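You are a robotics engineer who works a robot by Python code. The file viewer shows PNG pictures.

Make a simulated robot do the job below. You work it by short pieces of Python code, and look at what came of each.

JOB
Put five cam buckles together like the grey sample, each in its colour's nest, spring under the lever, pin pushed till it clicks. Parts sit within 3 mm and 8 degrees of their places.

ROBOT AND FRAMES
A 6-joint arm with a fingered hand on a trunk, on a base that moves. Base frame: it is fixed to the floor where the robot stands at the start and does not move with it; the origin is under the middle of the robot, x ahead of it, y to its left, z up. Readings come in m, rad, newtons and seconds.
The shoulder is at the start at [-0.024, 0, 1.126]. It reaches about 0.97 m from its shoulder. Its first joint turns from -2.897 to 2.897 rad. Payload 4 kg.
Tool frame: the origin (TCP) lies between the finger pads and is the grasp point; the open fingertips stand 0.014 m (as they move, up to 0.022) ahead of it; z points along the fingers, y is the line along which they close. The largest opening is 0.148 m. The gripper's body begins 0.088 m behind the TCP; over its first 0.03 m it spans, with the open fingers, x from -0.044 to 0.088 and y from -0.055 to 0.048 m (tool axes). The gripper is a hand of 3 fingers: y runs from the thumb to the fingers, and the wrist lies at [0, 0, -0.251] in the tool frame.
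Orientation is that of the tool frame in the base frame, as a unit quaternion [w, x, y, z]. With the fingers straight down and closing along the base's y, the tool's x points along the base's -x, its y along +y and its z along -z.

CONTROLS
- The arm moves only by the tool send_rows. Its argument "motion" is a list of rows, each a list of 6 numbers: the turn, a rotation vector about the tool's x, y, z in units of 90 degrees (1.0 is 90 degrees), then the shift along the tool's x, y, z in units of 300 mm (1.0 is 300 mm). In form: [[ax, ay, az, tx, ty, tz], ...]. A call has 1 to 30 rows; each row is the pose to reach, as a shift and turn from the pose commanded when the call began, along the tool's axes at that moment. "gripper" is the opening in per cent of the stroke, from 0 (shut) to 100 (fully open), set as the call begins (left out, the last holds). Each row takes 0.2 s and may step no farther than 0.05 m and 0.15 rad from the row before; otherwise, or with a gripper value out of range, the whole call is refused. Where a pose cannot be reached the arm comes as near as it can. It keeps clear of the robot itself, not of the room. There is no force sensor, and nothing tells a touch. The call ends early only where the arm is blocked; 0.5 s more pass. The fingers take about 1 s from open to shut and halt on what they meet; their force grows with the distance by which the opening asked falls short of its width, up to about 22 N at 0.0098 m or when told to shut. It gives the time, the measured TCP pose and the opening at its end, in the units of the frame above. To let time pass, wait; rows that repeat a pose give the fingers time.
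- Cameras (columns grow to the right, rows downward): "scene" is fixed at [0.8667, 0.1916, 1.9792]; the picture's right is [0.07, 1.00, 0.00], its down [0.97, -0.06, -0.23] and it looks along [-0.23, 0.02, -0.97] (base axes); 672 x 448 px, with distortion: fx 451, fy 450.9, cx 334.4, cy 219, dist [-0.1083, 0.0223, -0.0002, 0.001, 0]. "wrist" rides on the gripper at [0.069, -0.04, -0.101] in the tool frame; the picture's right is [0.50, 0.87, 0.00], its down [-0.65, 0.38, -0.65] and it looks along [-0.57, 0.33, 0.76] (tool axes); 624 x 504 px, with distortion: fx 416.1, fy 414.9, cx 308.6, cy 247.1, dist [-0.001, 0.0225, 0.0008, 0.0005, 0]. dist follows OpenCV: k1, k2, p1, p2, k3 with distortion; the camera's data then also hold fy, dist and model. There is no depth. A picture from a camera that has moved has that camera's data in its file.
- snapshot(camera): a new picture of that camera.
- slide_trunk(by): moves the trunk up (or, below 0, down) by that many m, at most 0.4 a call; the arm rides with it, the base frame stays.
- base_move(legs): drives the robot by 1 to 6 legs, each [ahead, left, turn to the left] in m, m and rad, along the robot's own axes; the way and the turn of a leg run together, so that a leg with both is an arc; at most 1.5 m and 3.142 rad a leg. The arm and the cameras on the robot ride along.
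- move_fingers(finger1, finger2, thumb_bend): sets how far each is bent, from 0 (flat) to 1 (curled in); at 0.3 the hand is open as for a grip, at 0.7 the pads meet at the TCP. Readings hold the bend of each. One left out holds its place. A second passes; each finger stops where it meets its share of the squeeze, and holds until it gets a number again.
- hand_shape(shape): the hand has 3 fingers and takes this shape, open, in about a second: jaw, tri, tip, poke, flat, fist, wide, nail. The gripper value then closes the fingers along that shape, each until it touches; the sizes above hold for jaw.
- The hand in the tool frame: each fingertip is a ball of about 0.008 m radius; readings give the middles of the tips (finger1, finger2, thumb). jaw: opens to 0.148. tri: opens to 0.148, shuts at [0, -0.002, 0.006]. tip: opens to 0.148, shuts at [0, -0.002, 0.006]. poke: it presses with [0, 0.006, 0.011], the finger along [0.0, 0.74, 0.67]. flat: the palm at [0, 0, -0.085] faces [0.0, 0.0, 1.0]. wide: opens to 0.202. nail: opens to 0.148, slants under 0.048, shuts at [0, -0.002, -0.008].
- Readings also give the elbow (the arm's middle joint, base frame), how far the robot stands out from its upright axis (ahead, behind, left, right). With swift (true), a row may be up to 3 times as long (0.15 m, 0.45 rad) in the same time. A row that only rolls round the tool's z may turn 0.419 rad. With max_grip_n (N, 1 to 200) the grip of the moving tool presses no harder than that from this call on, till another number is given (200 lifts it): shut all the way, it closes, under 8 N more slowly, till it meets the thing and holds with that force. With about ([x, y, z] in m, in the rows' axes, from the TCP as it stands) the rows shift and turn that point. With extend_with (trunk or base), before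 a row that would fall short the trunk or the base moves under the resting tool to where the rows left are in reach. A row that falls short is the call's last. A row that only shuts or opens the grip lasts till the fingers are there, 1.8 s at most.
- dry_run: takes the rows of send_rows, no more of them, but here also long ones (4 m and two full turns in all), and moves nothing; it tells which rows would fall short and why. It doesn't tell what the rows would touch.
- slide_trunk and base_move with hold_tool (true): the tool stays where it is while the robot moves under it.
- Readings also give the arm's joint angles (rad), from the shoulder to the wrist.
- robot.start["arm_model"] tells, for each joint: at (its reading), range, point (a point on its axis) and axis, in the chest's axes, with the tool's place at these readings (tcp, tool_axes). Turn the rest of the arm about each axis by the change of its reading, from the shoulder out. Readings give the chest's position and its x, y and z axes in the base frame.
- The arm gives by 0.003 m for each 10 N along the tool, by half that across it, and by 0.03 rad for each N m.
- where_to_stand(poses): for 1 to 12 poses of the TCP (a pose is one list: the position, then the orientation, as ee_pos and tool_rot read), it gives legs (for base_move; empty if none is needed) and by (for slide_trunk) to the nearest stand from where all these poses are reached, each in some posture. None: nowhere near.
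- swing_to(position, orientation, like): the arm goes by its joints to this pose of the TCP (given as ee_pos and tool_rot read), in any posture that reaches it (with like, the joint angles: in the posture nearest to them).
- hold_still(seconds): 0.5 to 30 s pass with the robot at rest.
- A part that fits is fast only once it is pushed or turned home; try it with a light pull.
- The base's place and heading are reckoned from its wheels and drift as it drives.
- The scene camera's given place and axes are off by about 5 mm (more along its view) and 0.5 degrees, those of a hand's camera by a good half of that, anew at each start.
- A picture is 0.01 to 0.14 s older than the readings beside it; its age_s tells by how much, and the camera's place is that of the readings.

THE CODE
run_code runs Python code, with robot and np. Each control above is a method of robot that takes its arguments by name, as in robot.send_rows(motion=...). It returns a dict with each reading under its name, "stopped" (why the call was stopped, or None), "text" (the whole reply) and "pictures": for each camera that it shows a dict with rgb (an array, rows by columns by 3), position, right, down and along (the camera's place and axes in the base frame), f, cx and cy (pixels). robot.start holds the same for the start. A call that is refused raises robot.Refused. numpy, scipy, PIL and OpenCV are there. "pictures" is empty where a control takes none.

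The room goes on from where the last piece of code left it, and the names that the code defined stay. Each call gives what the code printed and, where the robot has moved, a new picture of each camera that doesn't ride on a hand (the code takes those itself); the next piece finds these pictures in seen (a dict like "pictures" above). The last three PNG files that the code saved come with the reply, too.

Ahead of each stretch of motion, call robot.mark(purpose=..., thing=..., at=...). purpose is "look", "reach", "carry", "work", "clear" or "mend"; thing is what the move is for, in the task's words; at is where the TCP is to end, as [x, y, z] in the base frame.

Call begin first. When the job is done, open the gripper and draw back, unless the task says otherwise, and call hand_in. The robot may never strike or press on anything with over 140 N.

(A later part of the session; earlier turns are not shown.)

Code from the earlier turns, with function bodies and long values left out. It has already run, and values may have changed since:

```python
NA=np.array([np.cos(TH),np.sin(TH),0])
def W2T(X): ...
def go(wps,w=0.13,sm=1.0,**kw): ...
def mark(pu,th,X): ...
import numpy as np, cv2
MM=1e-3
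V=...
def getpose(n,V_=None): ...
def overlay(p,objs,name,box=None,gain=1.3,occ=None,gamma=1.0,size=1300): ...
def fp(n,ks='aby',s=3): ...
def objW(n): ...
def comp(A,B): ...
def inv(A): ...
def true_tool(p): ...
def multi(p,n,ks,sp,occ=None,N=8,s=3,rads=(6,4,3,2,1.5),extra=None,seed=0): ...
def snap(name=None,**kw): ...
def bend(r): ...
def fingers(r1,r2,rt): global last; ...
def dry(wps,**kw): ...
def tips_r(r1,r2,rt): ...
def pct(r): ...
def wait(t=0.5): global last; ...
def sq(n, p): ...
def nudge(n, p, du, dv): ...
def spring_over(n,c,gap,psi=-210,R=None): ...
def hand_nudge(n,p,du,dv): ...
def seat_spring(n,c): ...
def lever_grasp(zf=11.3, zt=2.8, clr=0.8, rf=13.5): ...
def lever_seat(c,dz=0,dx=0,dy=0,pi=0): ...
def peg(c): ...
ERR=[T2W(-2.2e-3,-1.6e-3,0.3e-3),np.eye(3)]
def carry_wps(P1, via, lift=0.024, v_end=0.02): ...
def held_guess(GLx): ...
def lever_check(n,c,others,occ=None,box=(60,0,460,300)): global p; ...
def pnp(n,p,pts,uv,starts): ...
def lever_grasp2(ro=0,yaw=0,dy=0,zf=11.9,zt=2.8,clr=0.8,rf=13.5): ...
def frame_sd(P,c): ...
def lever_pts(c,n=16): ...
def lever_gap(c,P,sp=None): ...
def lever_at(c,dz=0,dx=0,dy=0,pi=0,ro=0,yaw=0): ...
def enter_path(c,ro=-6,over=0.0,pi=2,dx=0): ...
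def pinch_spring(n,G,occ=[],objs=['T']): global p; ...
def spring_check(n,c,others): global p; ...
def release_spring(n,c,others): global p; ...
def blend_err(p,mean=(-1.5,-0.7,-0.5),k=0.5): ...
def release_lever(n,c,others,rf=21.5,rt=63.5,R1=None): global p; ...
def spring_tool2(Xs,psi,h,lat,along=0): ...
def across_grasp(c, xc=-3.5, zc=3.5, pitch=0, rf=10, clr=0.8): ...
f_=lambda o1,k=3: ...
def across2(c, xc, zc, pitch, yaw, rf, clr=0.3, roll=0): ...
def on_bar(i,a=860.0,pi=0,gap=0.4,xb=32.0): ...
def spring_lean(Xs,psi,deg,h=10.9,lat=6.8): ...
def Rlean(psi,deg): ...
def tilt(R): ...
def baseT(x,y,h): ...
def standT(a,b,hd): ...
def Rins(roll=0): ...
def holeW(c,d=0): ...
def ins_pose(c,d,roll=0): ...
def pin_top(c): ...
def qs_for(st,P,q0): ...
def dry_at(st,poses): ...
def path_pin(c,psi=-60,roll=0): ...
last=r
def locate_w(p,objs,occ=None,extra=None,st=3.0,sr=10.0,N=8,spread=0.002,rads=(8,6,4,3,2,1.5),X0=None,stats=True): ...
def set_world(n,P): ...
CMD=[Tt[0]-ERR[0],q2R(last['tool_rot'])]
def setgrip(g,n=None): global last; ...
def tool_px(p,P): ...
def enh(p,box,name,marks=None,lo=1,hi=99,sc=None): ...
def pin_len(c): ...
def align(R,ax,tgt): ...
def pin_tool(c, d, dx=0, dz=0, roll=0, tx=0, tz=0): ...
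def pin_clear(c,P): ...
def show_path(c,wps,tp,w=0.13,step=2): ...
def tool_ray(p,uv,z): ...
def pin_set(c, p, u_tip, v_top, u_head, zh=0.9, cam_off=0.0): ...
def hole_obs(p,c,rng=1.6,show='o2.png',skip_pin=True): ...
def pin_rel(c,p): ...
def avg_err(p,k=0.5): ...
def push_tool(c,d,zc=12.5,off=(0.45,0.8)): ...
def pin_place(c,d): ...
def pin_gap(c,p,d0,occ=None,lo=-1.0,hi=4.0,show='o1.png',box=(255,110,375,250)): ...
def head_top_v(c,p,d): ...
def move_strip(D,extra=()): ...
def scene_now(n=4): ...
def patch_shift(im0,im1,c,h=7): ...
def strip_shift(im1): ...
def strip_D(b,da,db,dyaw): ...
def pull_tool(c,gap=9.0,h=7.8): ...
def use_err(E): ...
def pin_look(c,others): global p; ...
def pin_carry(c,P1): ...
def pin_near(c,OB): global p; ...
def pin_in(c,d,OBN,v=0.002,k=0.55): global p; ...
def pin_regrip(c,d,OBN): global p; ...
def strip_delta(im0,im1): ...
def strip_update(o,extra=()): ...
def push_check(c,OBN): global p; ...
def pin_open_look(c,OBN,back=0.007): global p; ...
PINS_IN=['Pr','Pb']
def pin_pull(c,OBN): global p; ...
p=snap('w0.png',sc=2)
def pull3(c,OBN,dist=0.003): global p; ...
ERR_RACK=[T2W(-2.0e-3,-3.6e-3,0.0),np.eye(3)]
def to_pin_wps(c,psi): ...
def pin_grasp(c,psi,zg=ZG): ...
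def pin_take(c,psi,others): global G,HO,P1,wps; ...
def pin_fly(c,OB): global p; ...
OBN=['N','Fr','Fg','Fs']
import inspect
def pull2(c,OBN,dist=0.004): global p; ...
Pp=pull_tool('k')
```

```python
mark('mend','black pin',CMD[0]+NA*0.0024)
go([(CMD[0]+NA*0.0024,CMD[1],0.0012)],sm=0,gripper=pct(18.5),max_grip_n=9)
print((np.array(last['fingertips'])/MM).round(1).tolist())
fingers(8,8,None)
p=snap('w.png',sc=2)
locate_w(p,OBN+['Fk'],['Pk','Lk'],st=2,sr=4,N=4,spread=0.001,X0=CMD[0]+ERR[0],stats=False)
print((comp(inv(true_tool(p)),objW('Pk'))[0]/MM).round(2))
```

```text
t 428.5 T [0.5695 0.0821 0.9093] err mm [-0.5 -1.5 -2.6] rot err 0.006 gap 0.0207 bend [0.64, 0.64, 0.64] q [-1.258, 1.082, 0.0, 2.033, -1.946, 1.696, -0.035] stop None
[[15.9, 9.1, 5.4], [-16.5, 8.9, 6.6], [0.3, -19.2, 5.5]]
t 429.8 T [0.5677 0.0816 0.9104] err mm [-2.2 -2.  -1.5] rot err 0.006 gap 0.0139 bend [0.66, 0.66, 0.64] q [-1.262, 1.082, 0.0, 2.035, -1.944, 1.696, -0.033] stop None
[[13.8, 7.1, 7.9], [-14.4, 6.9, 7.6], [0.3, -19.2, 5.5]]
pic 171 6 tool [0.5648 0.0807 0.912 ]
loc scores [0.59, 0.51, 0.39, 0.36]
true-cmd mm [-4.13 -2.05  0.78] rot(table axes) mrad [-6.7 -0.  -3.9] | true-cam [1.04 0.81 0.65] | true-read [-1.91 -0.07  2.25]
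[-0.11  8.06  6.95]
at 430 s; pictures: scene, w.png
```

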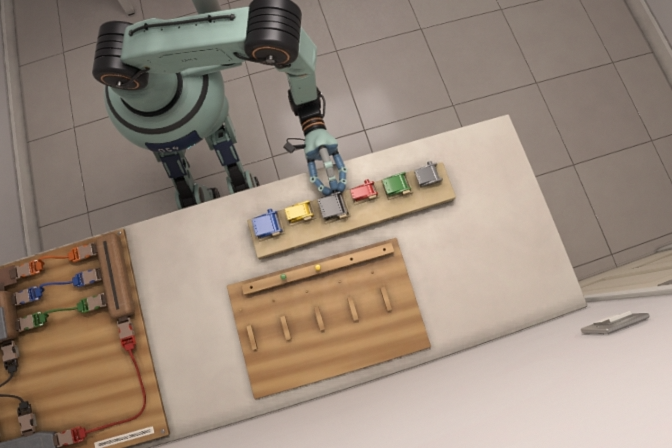

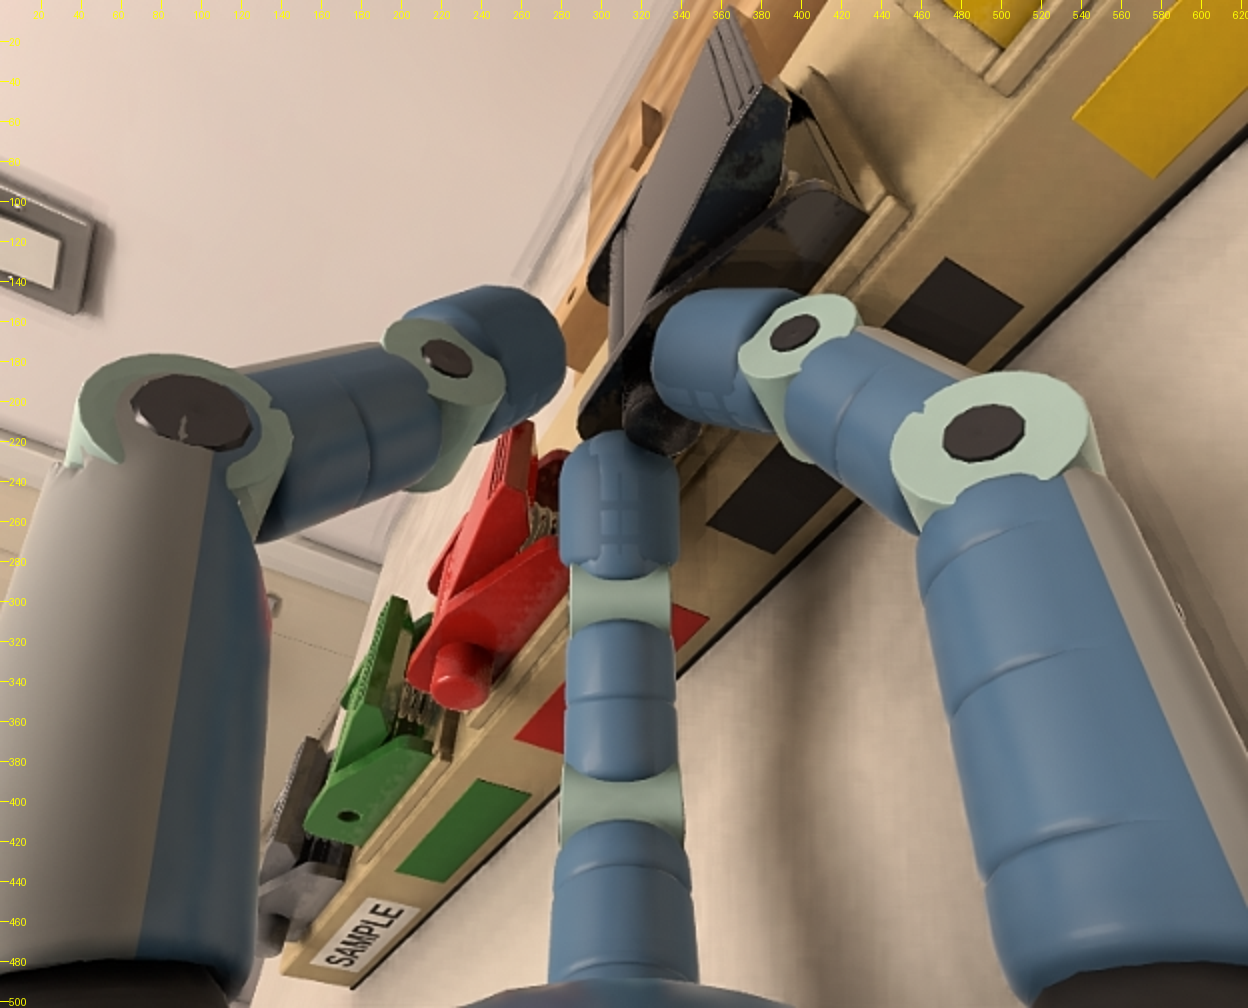

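```python
mark('work','black pin',CMD[0]-NA*0.005)
p_before=p
pull3('k',OBN,0.005)
print((comp(inv(true_tool(p)),objW('Pk'))[0]/MM).round(2))
```

```text
t 431.2 T [0.5634 0.0821 0.9106] err mm [-1.6 -1.5 -1.3] rot err 0.006 gap 0.0142 bend [0.65, 0.65, 0.64] q [-1.269, 1.084, 0.0, 2.033, -1.936, 1.698, -0.031] stop None
[[13.7, 6.6, 9.7], [-12.1, 7.6, 8.9], [0.3, -19.2, 5.5]]
pic 172 6 tool [0.5644 0.0824 0.912 ]
loc scores [0.56, 0.55, 0.55, 0.36]
true-cmd mm [-1.69 -1.47  0.75] rot(table axes) mrad [-6.   3.2 -4.4] | true-cam [-1.12 -0.26  0.63] | true-read [-0.07 -0.01  2.03]
Fk scores [np.float64(0.71), np.float64(0.7), np.float64(0.7), np.float64(0.7), np.float64(0.63), np.float64(0.49)] -> [612.03  69.03 891.19  90.74   0.     0.43]
frame moved [-0.26  0.24 -0.33  0.24  0.    0.43]
[0.44 8.04 9.31]
at 431 s; pictures: scene, w.png, o1.png
```

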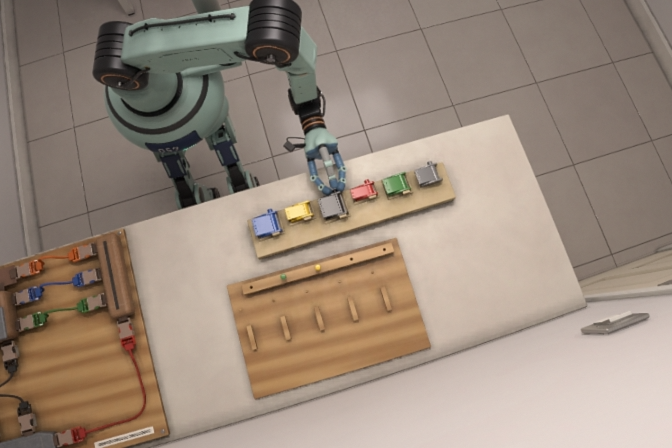

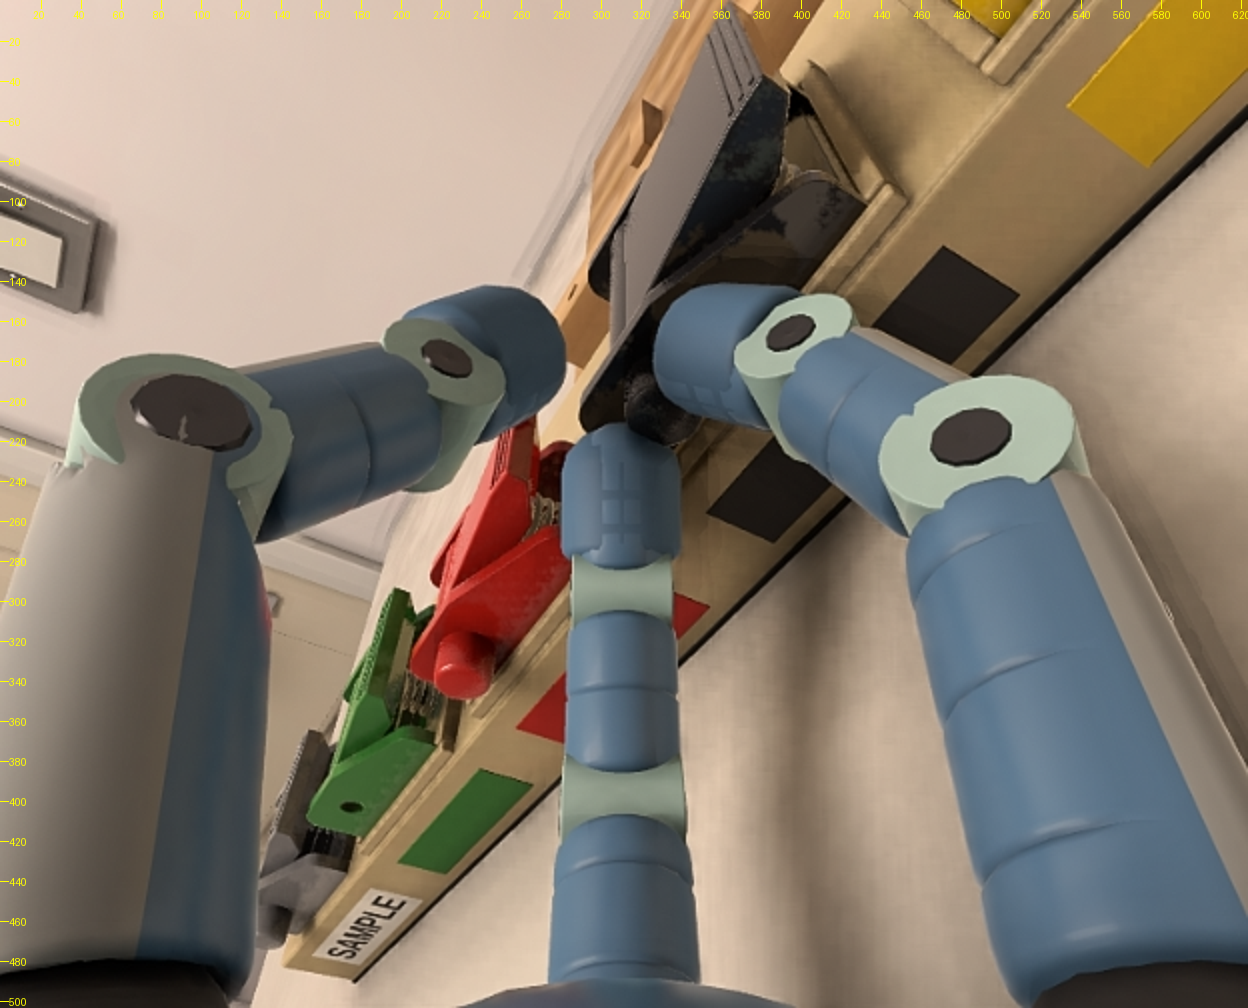

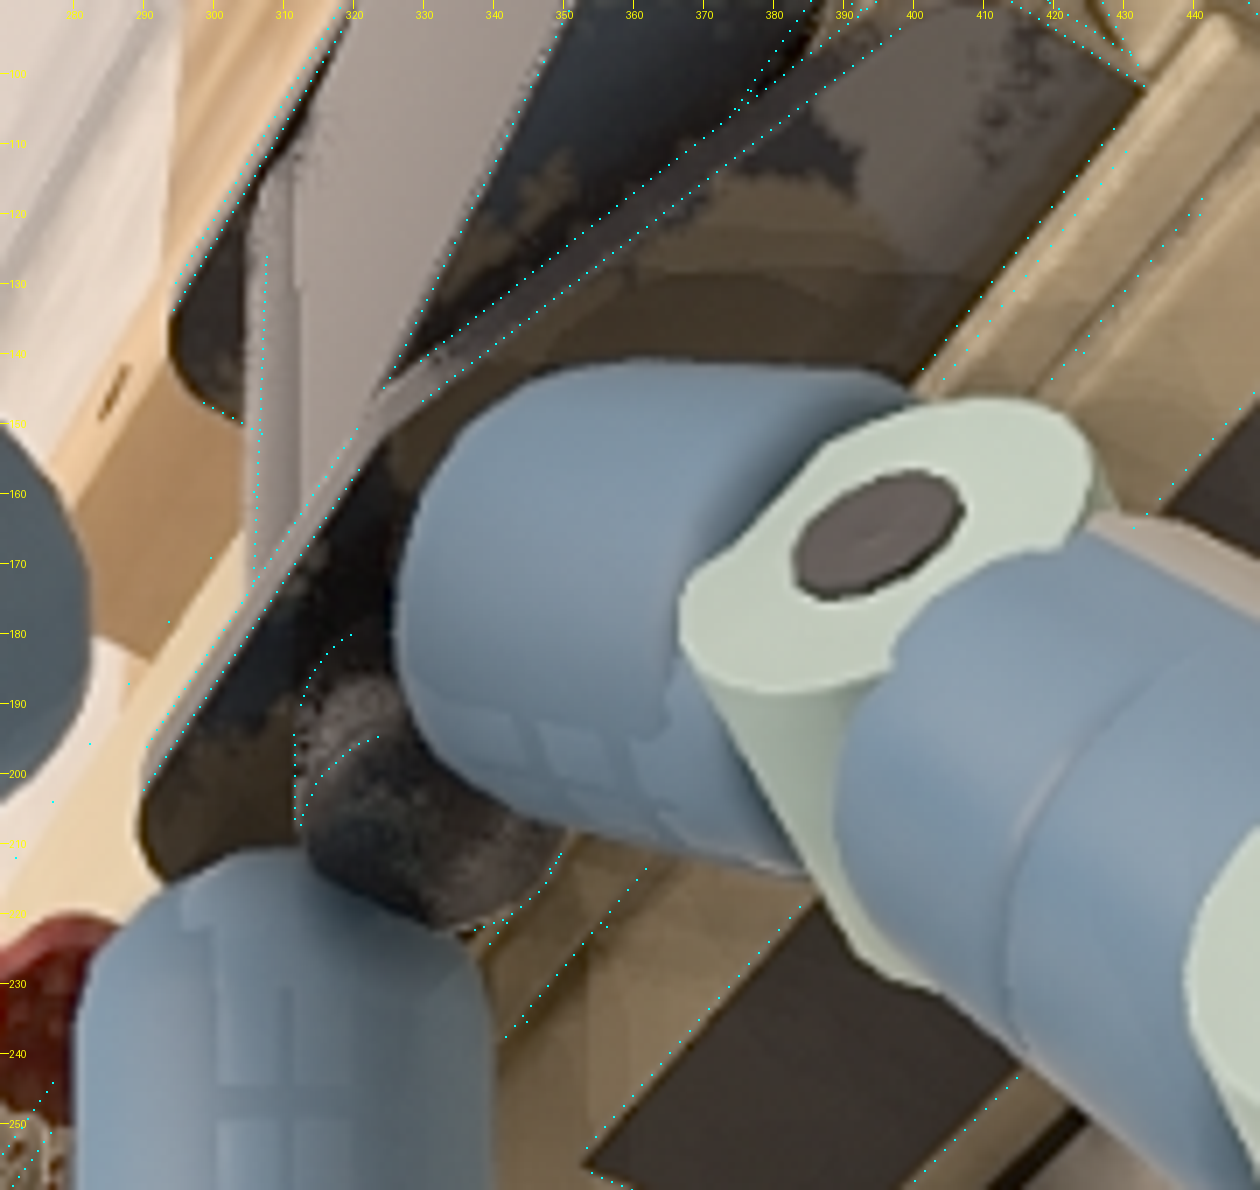

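```python
V['Fk.z']=891.52;V['Fk.r']=0.0;pin_place('k',0)
mark('clear','black pin',CMD[0])
setgrip(pct(20),30)
use_err(ERR_RACK)
c='y';G,wps=to_pin_wps(c,40)
show_path(None,wps,tips_r(20,20,20));dry(wps)
print([ (W2T(w[0])/MM).round(1).tolist() for w in wps])
```

```text
t 432.4 T [0.5629 0.0822 0.9106] err mm [-2.1 -1.3 -1.3] rot err 0.006 gap 0.0242 bend [0.63, 0.63, 0.64] q [-1.271, 1.084, 0.0, 2.035, -1.936, 1.698, -0.031] stop None
[[17.9, 10.6, 6.1], [-18.4, 10.5, 6.7], [0.4, -20.0, 6.7]]
[0.563 0.084 0.914] [-1.28  1.07  0.    2.04 -1.93  1.7  -0.03] 0.0 (2.8, 'N', 'f1') 
[0.557 0.083 0.934] [-1.31  0.98  0.    2.08 -1.87  1.62 -0.05] 0.0 (12.5, 'Pk', 'f1') 
[0.572 0.076 0.957] [-1.28  0.79  0.    2.1  -1.77  1.38 -0.13] 0.0 (18.9, 'Lr', 'f2') 
[0.598 0.064 0.962] [-1.19  0.65  0.    2.07 -1.66  1.14 -0.24] 0.0 (18.6, 'Lk', 'f1') 
[0.625 0.053 0.967] [-1.08  0.55  0.    2.   -1.46  0.92 -0.44] 0.0 (23.6, 'Lk', 'f1') 
[0.653 0.04  0.969] [-0.95  0.5   0.    1.89 -1.14  0.77 -0.76] 0.0 (26.9, 'Lk', 'f1') 
[0.685 0.022 0.963] [-0.8   0.52  0.    1.74 -0.71  0.72 -1.17] 0.0 (30.0, 'Lk', 'f1') 
[0.718 0.004 0.956] [-0.65  0.6   0.    1.54 -0.3   0.83 -1.55] 0.0 (29.3, 'Py', 'th') 
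[ 0.744 -0.009  0.946] [-0.55  0.69  0.    1.35 -0.09  0.98 -1.72] 0.0 (18.0, 'Py', 'th') 
[ 0.75  -0.01   0.938] [-0.54  0.72  0.    1.32 -0.08  0.98 -1.73] 0.0 (12.2, 'Py', 'f1') 
19 every row is in reach
[[553.0, 83.6, 923.9], [561.0, 80.8, 955.0], [650.0, 41.6, 971.0], [742.2, -9.8, 950.3], [750.2, -9.8, 938.3]]
at 432 s; pictures: scene
```

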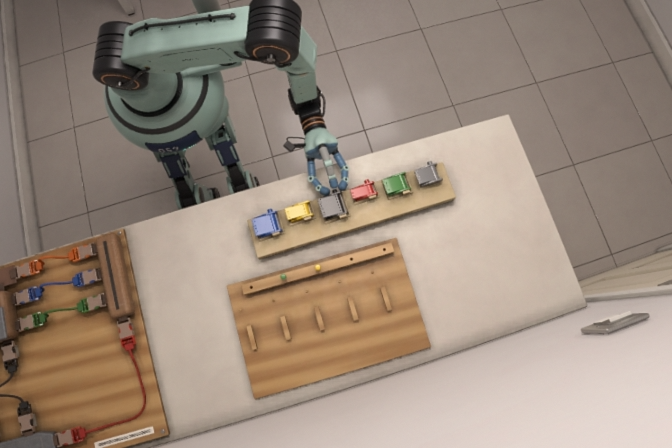

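```python
mark('reach','yellow pin',G[0])
go(wps)
pin_look('y',['Pg'])
```

```text
t 436.6 T [ 0.7494 -0.0113  0.9363] err mm [-0.7 -1.5 -2. ] rot err 0.0057 gap 0.0242 bend [0.63, 0.63, 0.64] q [-0.536, 0.721, 0.0, 1.333, -0.079, 0.974, -1.737] stop None
pic 173 6 tool [ 0.748  -0.0118  0.9374]
loc scores [0.66, 0.66, 0.66, 0.66]
true-cmd mm [-1.88 -3.47  0.18] rot(table axes) mrad [ 0.5  0.1 -1.6] | true-cam [ 0.3  -1.43  1.05] | true-read [-1.13 -1.93  2.14]
head top in tool [ 0.48  0.47 21.68]
at 437 s; pictures: scene, w.png, o1.png
```

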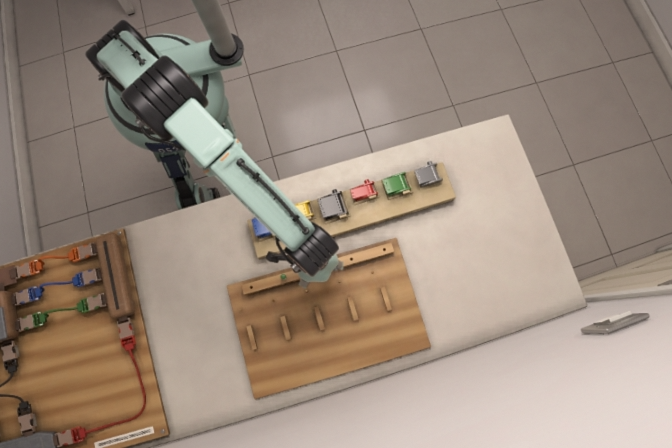

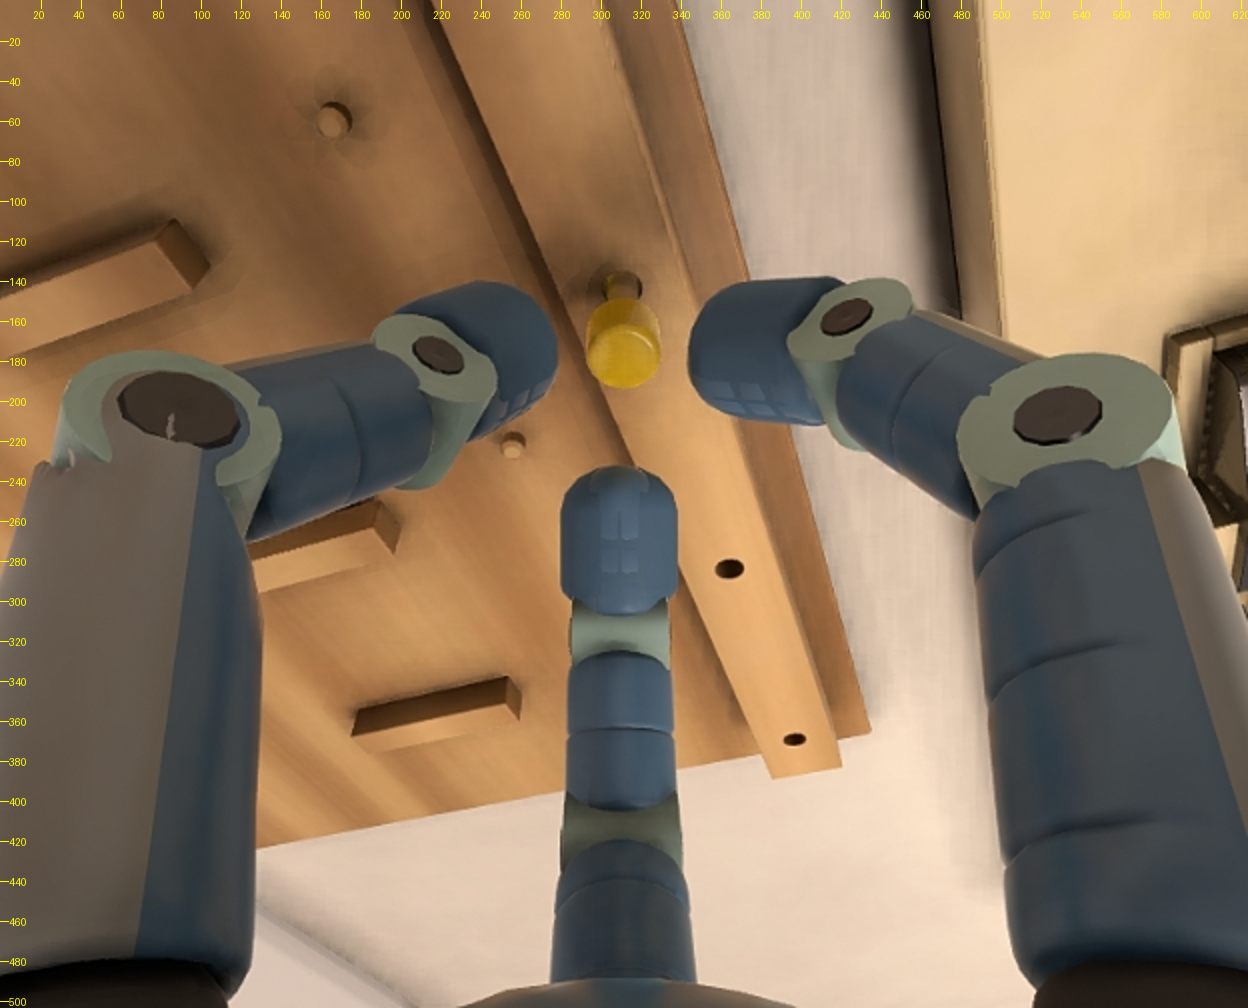

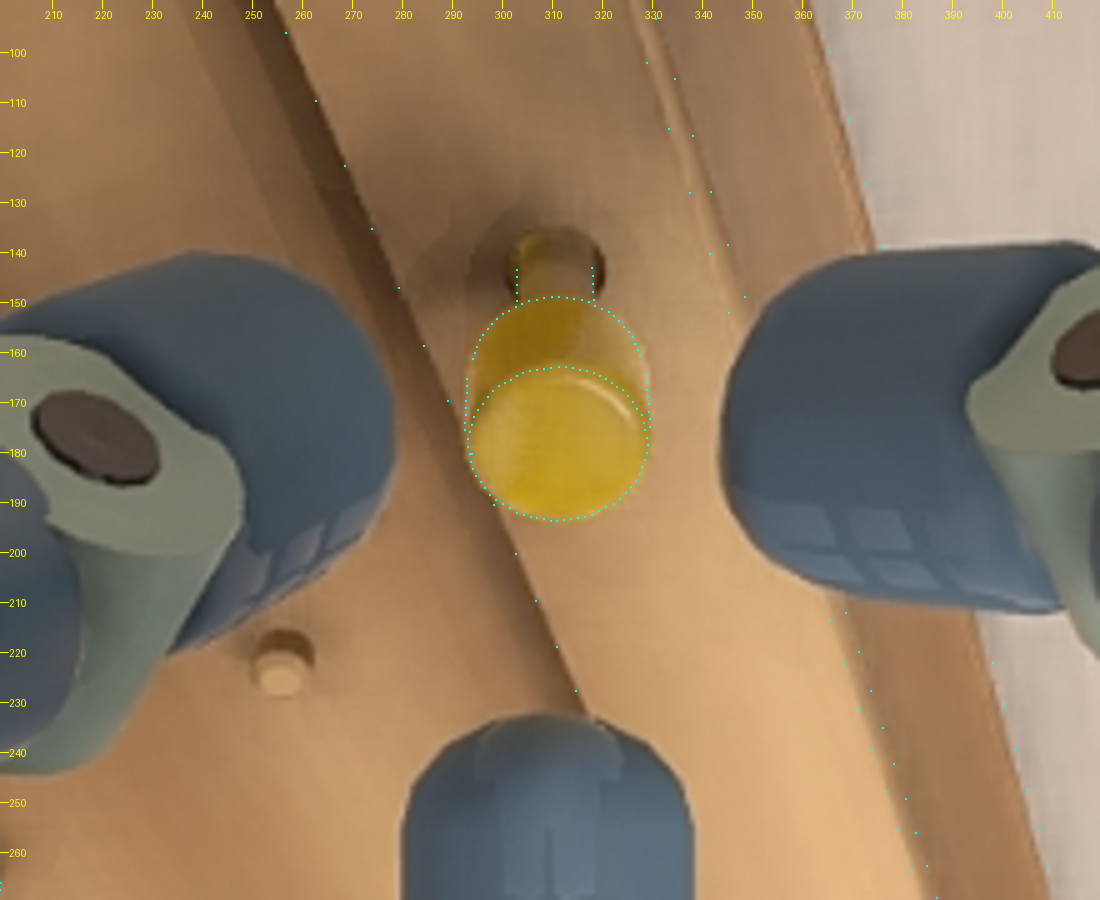

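```python
ok=pin_take('y',40,['Pg']);print(ok)
```

```text
t 437.6 T [ 0.7482 -0.0122  0.9157] err mm [-1.9 -2.3 -2.4] rot err 0.006 gap 0.0242 bend [0.63, 0.63, 0.64] q [-0.532, 0.749, 0.0, 1.344, -0.08, 0.934, -1.735] stop None
pic 174 6 tool [ 0.7474 -0.0116  0.9175]
loc scores [0.65, 0.65, 0.65, 0.64]
true-cmd mm [-1.94 -3.74 -0.32] rot(table axes) mrad [-0.  -0.2 -2.5] | true-cam [ 0.77 -1.97  0.27] | true-read [-0.05 -1.45  2.12]
head top in tool [0.13 0.66 1.05]
t 439.0 T [ 0.7481 -0.0122  0.9161] err mm [-2.  -2.4 -2. ] rot err 0.006 gap 0.0094 bend [0.68, 0.68, 0.68] q [-0.532, 0.749, 0.0, 1.344, -0.08, 0.934, -1.735] stop None
[[10.6, 5.4, 5.4], [-11.6, 6.4, 4.7], [-0.2, -10.4, 5.2]]
pic 175 6 tool [ 0.7473 -0.0116  0.9179]
zh 0.5516684780725871
[ 0.75 -0.01  0.92] [-0.53  0.75  0.    1.33 -0.08  0.95 -1.73] 0.0 (13.7, 'T', 'f1') (-12.1, 'T')
[ 0.75  -0.01   0.931] [-0.54  0.73  0.    1.33 -0.08  0.97 -1.73] 0.0 (25.1, 'T', 'f1') (-11.6, 'T')
[ 0.749 -0.01   0.947] [-0.54  0.7   0.    1.33 -0.09  0.99 -1.73] 0.0 (40.3, 'T', 'f1') (3.6, 'T')
[ 0.722 -0.009  0.968] [-0.62  0.57  0.    1.54 -0.27  0.85 -1.59] 0.0 (62.5, 'T', 'f2') (26.1, 'T')
[ 0.689 -0.008  0.974] [-0.74  0.46  0.    1.79 -0.68  0.7  -1.24] 0.0 (46.1, 'Lk', 'f1k') (42.6, 'N')
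[ 0.657 -0.006  0.974] [-0.88  0.43  0.    1.99 -1.18  0.71 -0.77] 0.0 (41.5, 'Lk', 'f1') (39.4, 'N')
[ 0.625 -0.005  0.973] [-1.01  0.45  0.    2.16 -1.55  0.87 -0.38] 0.0 (36.5, 'Ly', 'f1') (39.1, 'Lk')
[ 0.589 -0.003  0.965] [-1.14  0.55  0.    2.28 -1.75  1.13 -0.12] 0.0 (27.9, 'Lk', 'f2') (25.3, 'Fy')
[ 0.551 -0.002  0.955] [-1.26  0.73  0.    2.35 -1.81  1.41  0.06] 0.0 (33.1, 'Fy', 'f1') (23.9, 'Ly')
[ 0.524 -0.     0.927] [-1.32  0.98  0.    2.33 -1.83  1.67  0.2 ] 0.0 (32.6, 'table', 'f1k') (10.5, 'Fy')
[ 0.523 -0.     0.906] [-1.31  1.11  0.    2.28 -1.85  1.78  0.23] 0.0 (9.3, 'table', 'f2k') (8.2, 'Fy')
[ 0.524 -0.     0.904] [-1.3   1.11  0.    2.28 -1.86  1.78  0.23] 0.0 (7.6, 'table', 'f2k') (6.7, 'Fy')
22 every row is in reach
True
at 439 s; pictures: scene, o1.png, w0.png, o2.png
```

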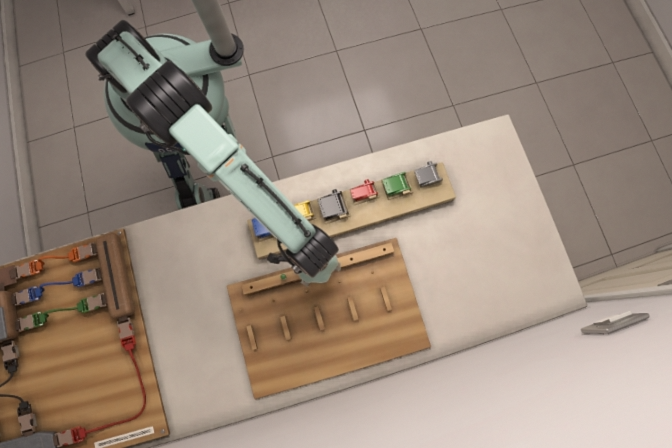

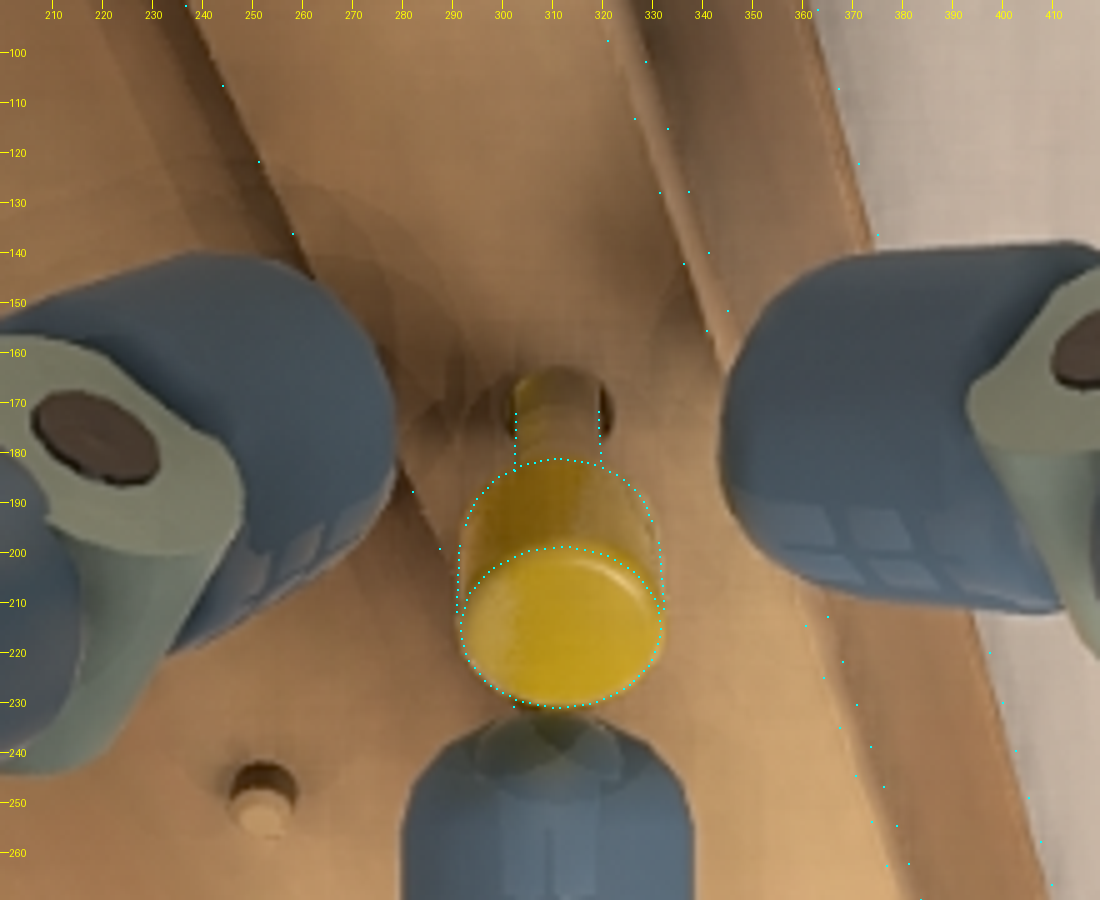

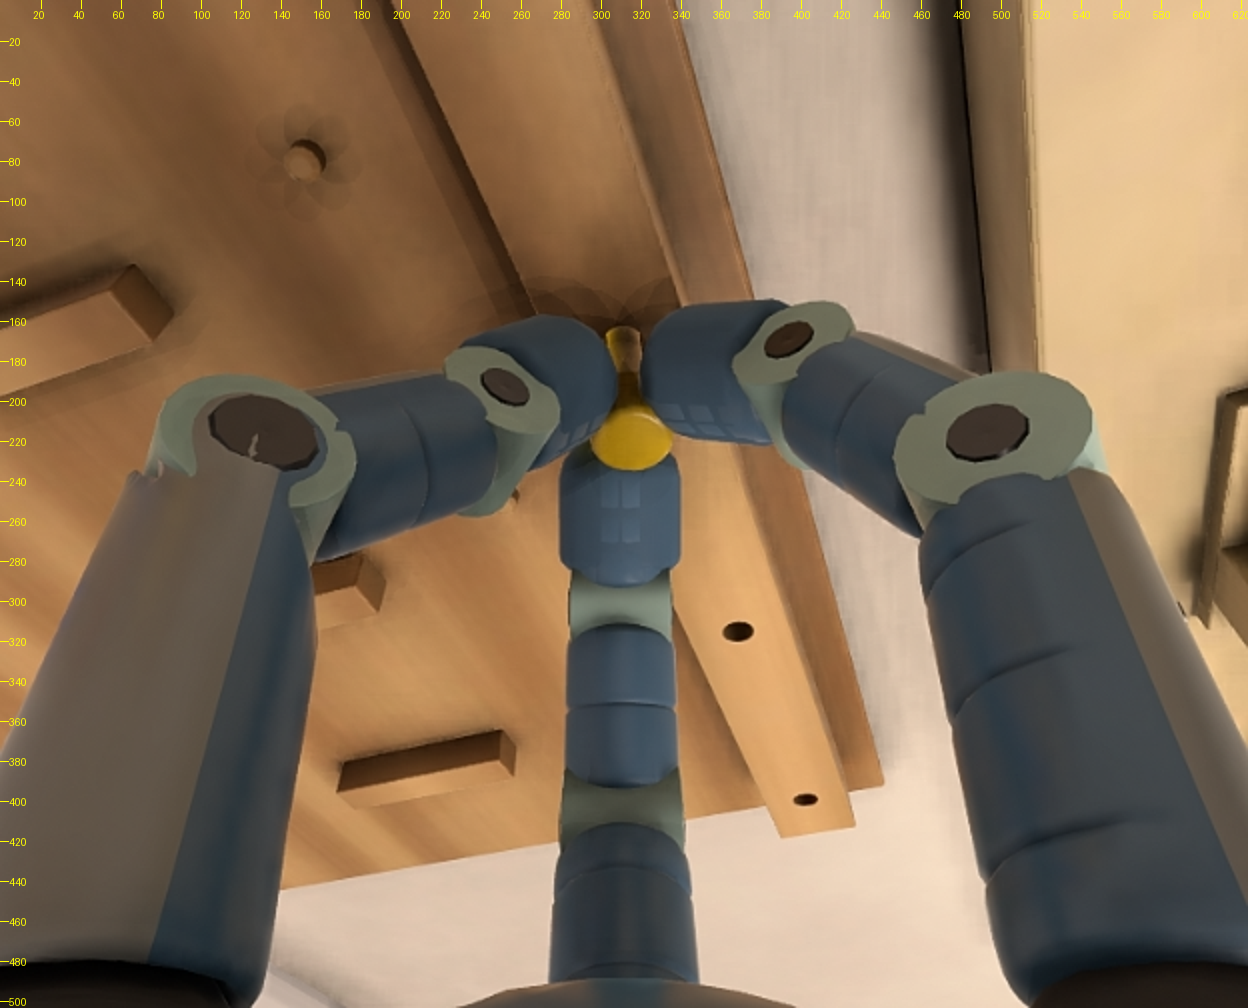

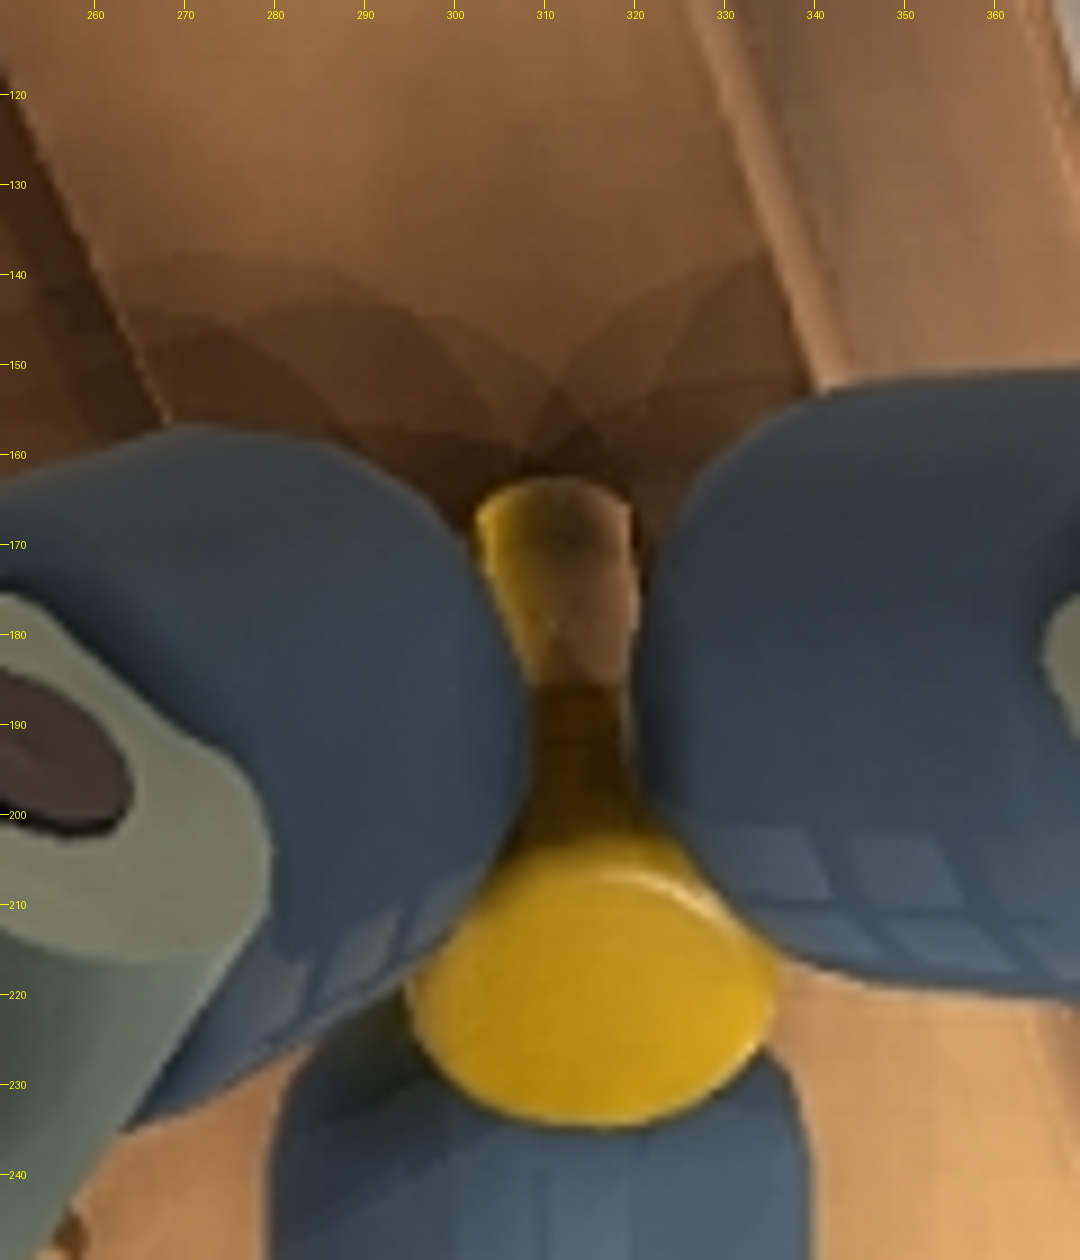

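```python
OB=['N','Fy','Ly','Fk','Lk','Fr'];OBN=['N','Fk','Fr','Fg']
pin_fly('y',OB)
```

```text
t 443.7 T [ 0.5237 -0.0014  0.9037] err mm [-0.5 -1.2 -0.8] rot err 0.0053 gap 0.0091 bend [0.68, 0.68, 0.68] q [-1.302, 1.119, 0.0, 2.278, -1.857, 1.778, 0.241] stop None
[[10.6, 5.4, 5.4], [-11.6, 6.4, 4.7], [-0.2, -10.4, 5.2]]
pic 176 6 tool [ 0.5224 -0.0023  0.9032]
176:N n747 in0.68 r0.42; 176:Fy n197 in0.88 r0.30; 176:Ly n85 in0.95 r0.35; 176:Fk n13 in0.54 r0.63; 176:Lk n48 in0.73 r0.46; 176:Fr n129 in0.68 r0.40;
Fy a=601.95(0.18) b=-14.74(0.10) y=90.74(0.18)
d176 0=-1.03(0.16) 1=0.43(0.08) 2=1.68(0.12) 3=-4.58(1.41) 4=1.94(0.98) 5=-0.86(0.38)
loc scores [0.65, 0.65, 0.55, 0.54, 0.45, 0.43]
true-cmd mm [-2.79 -1.55  0.4 ] rot(table axes) mrad [ 0.   7.7 -2.5] | true-cam [-0.9   0.66  1.68] | true-read [-2.27 -0.32  1.17]
at 444 s; pictures: scene, w.png, o1.png, o2.png
```

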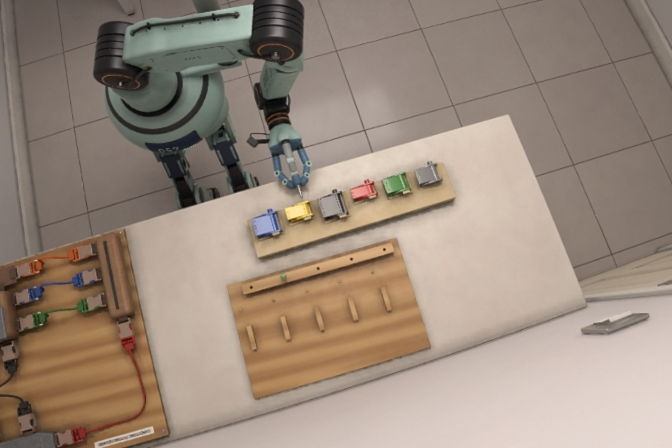

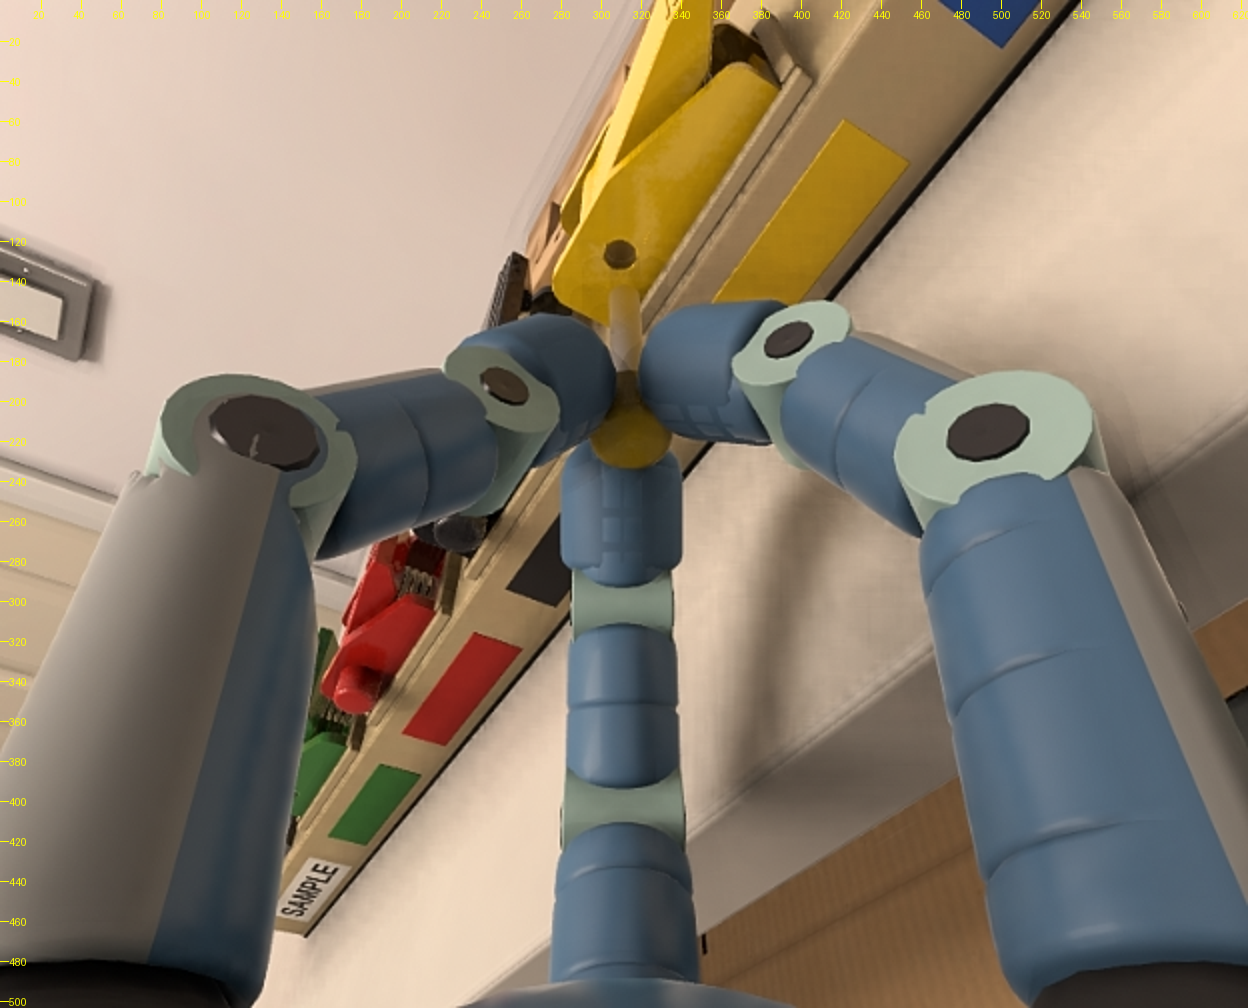

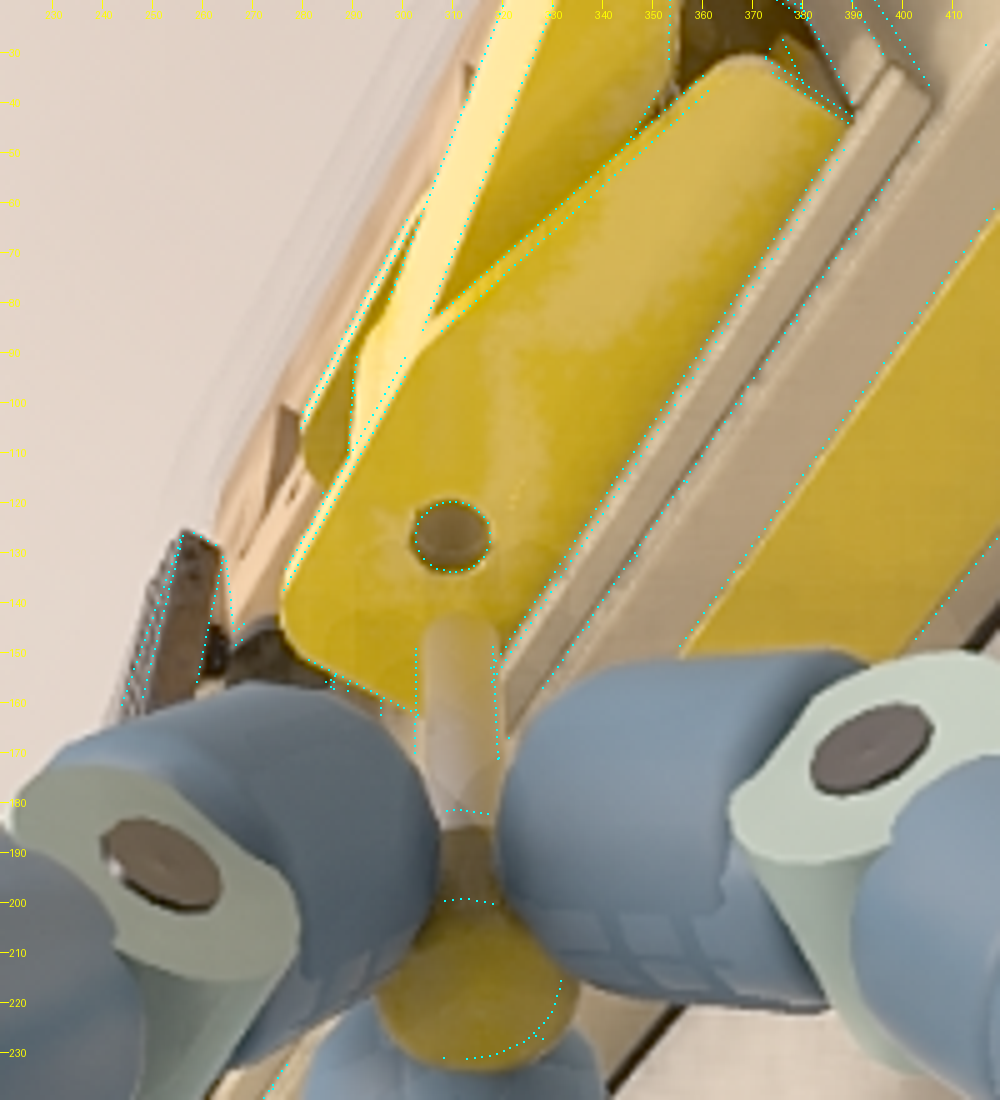

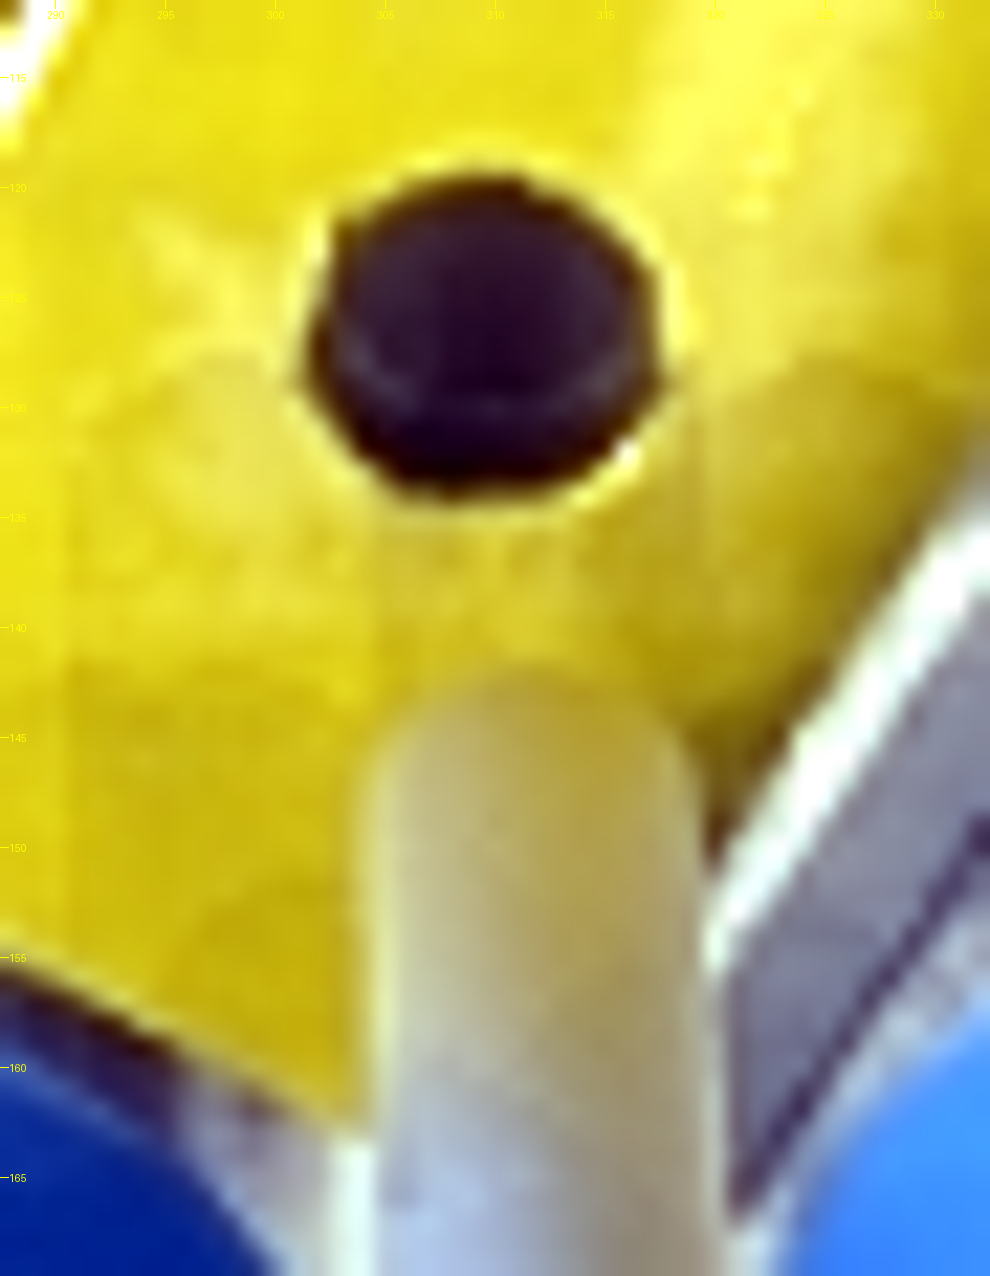

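```python
pin_set('y',p,311.55,141.8,315.2,0.55,-0.95)
print(hole_obs(p,'y'))
pin_rel('y',p)
overlay(p,['Py','Fy'],'o1.png',box=(265,110,365,245),gamma=0.7,gain=1.1)
```

```text
head [0.02 1.94 0.55] rim [-0.17  1.25 45.38] tilt deg [-0.23 -0.89]
hole: score,dx,dz,r [10.7   0.2   0.3   3.25] seen 48
(np.float64(0.2000000000000015), np.float64(0.3000000000000016))
tip dx,gap,dz [ 1.2  12.75 -1.  ] head underside [ 1.11 50.39 -1.43] slopes deg [0.14 0.64]
at 444 s; pictures: o2.png, o1.png
```

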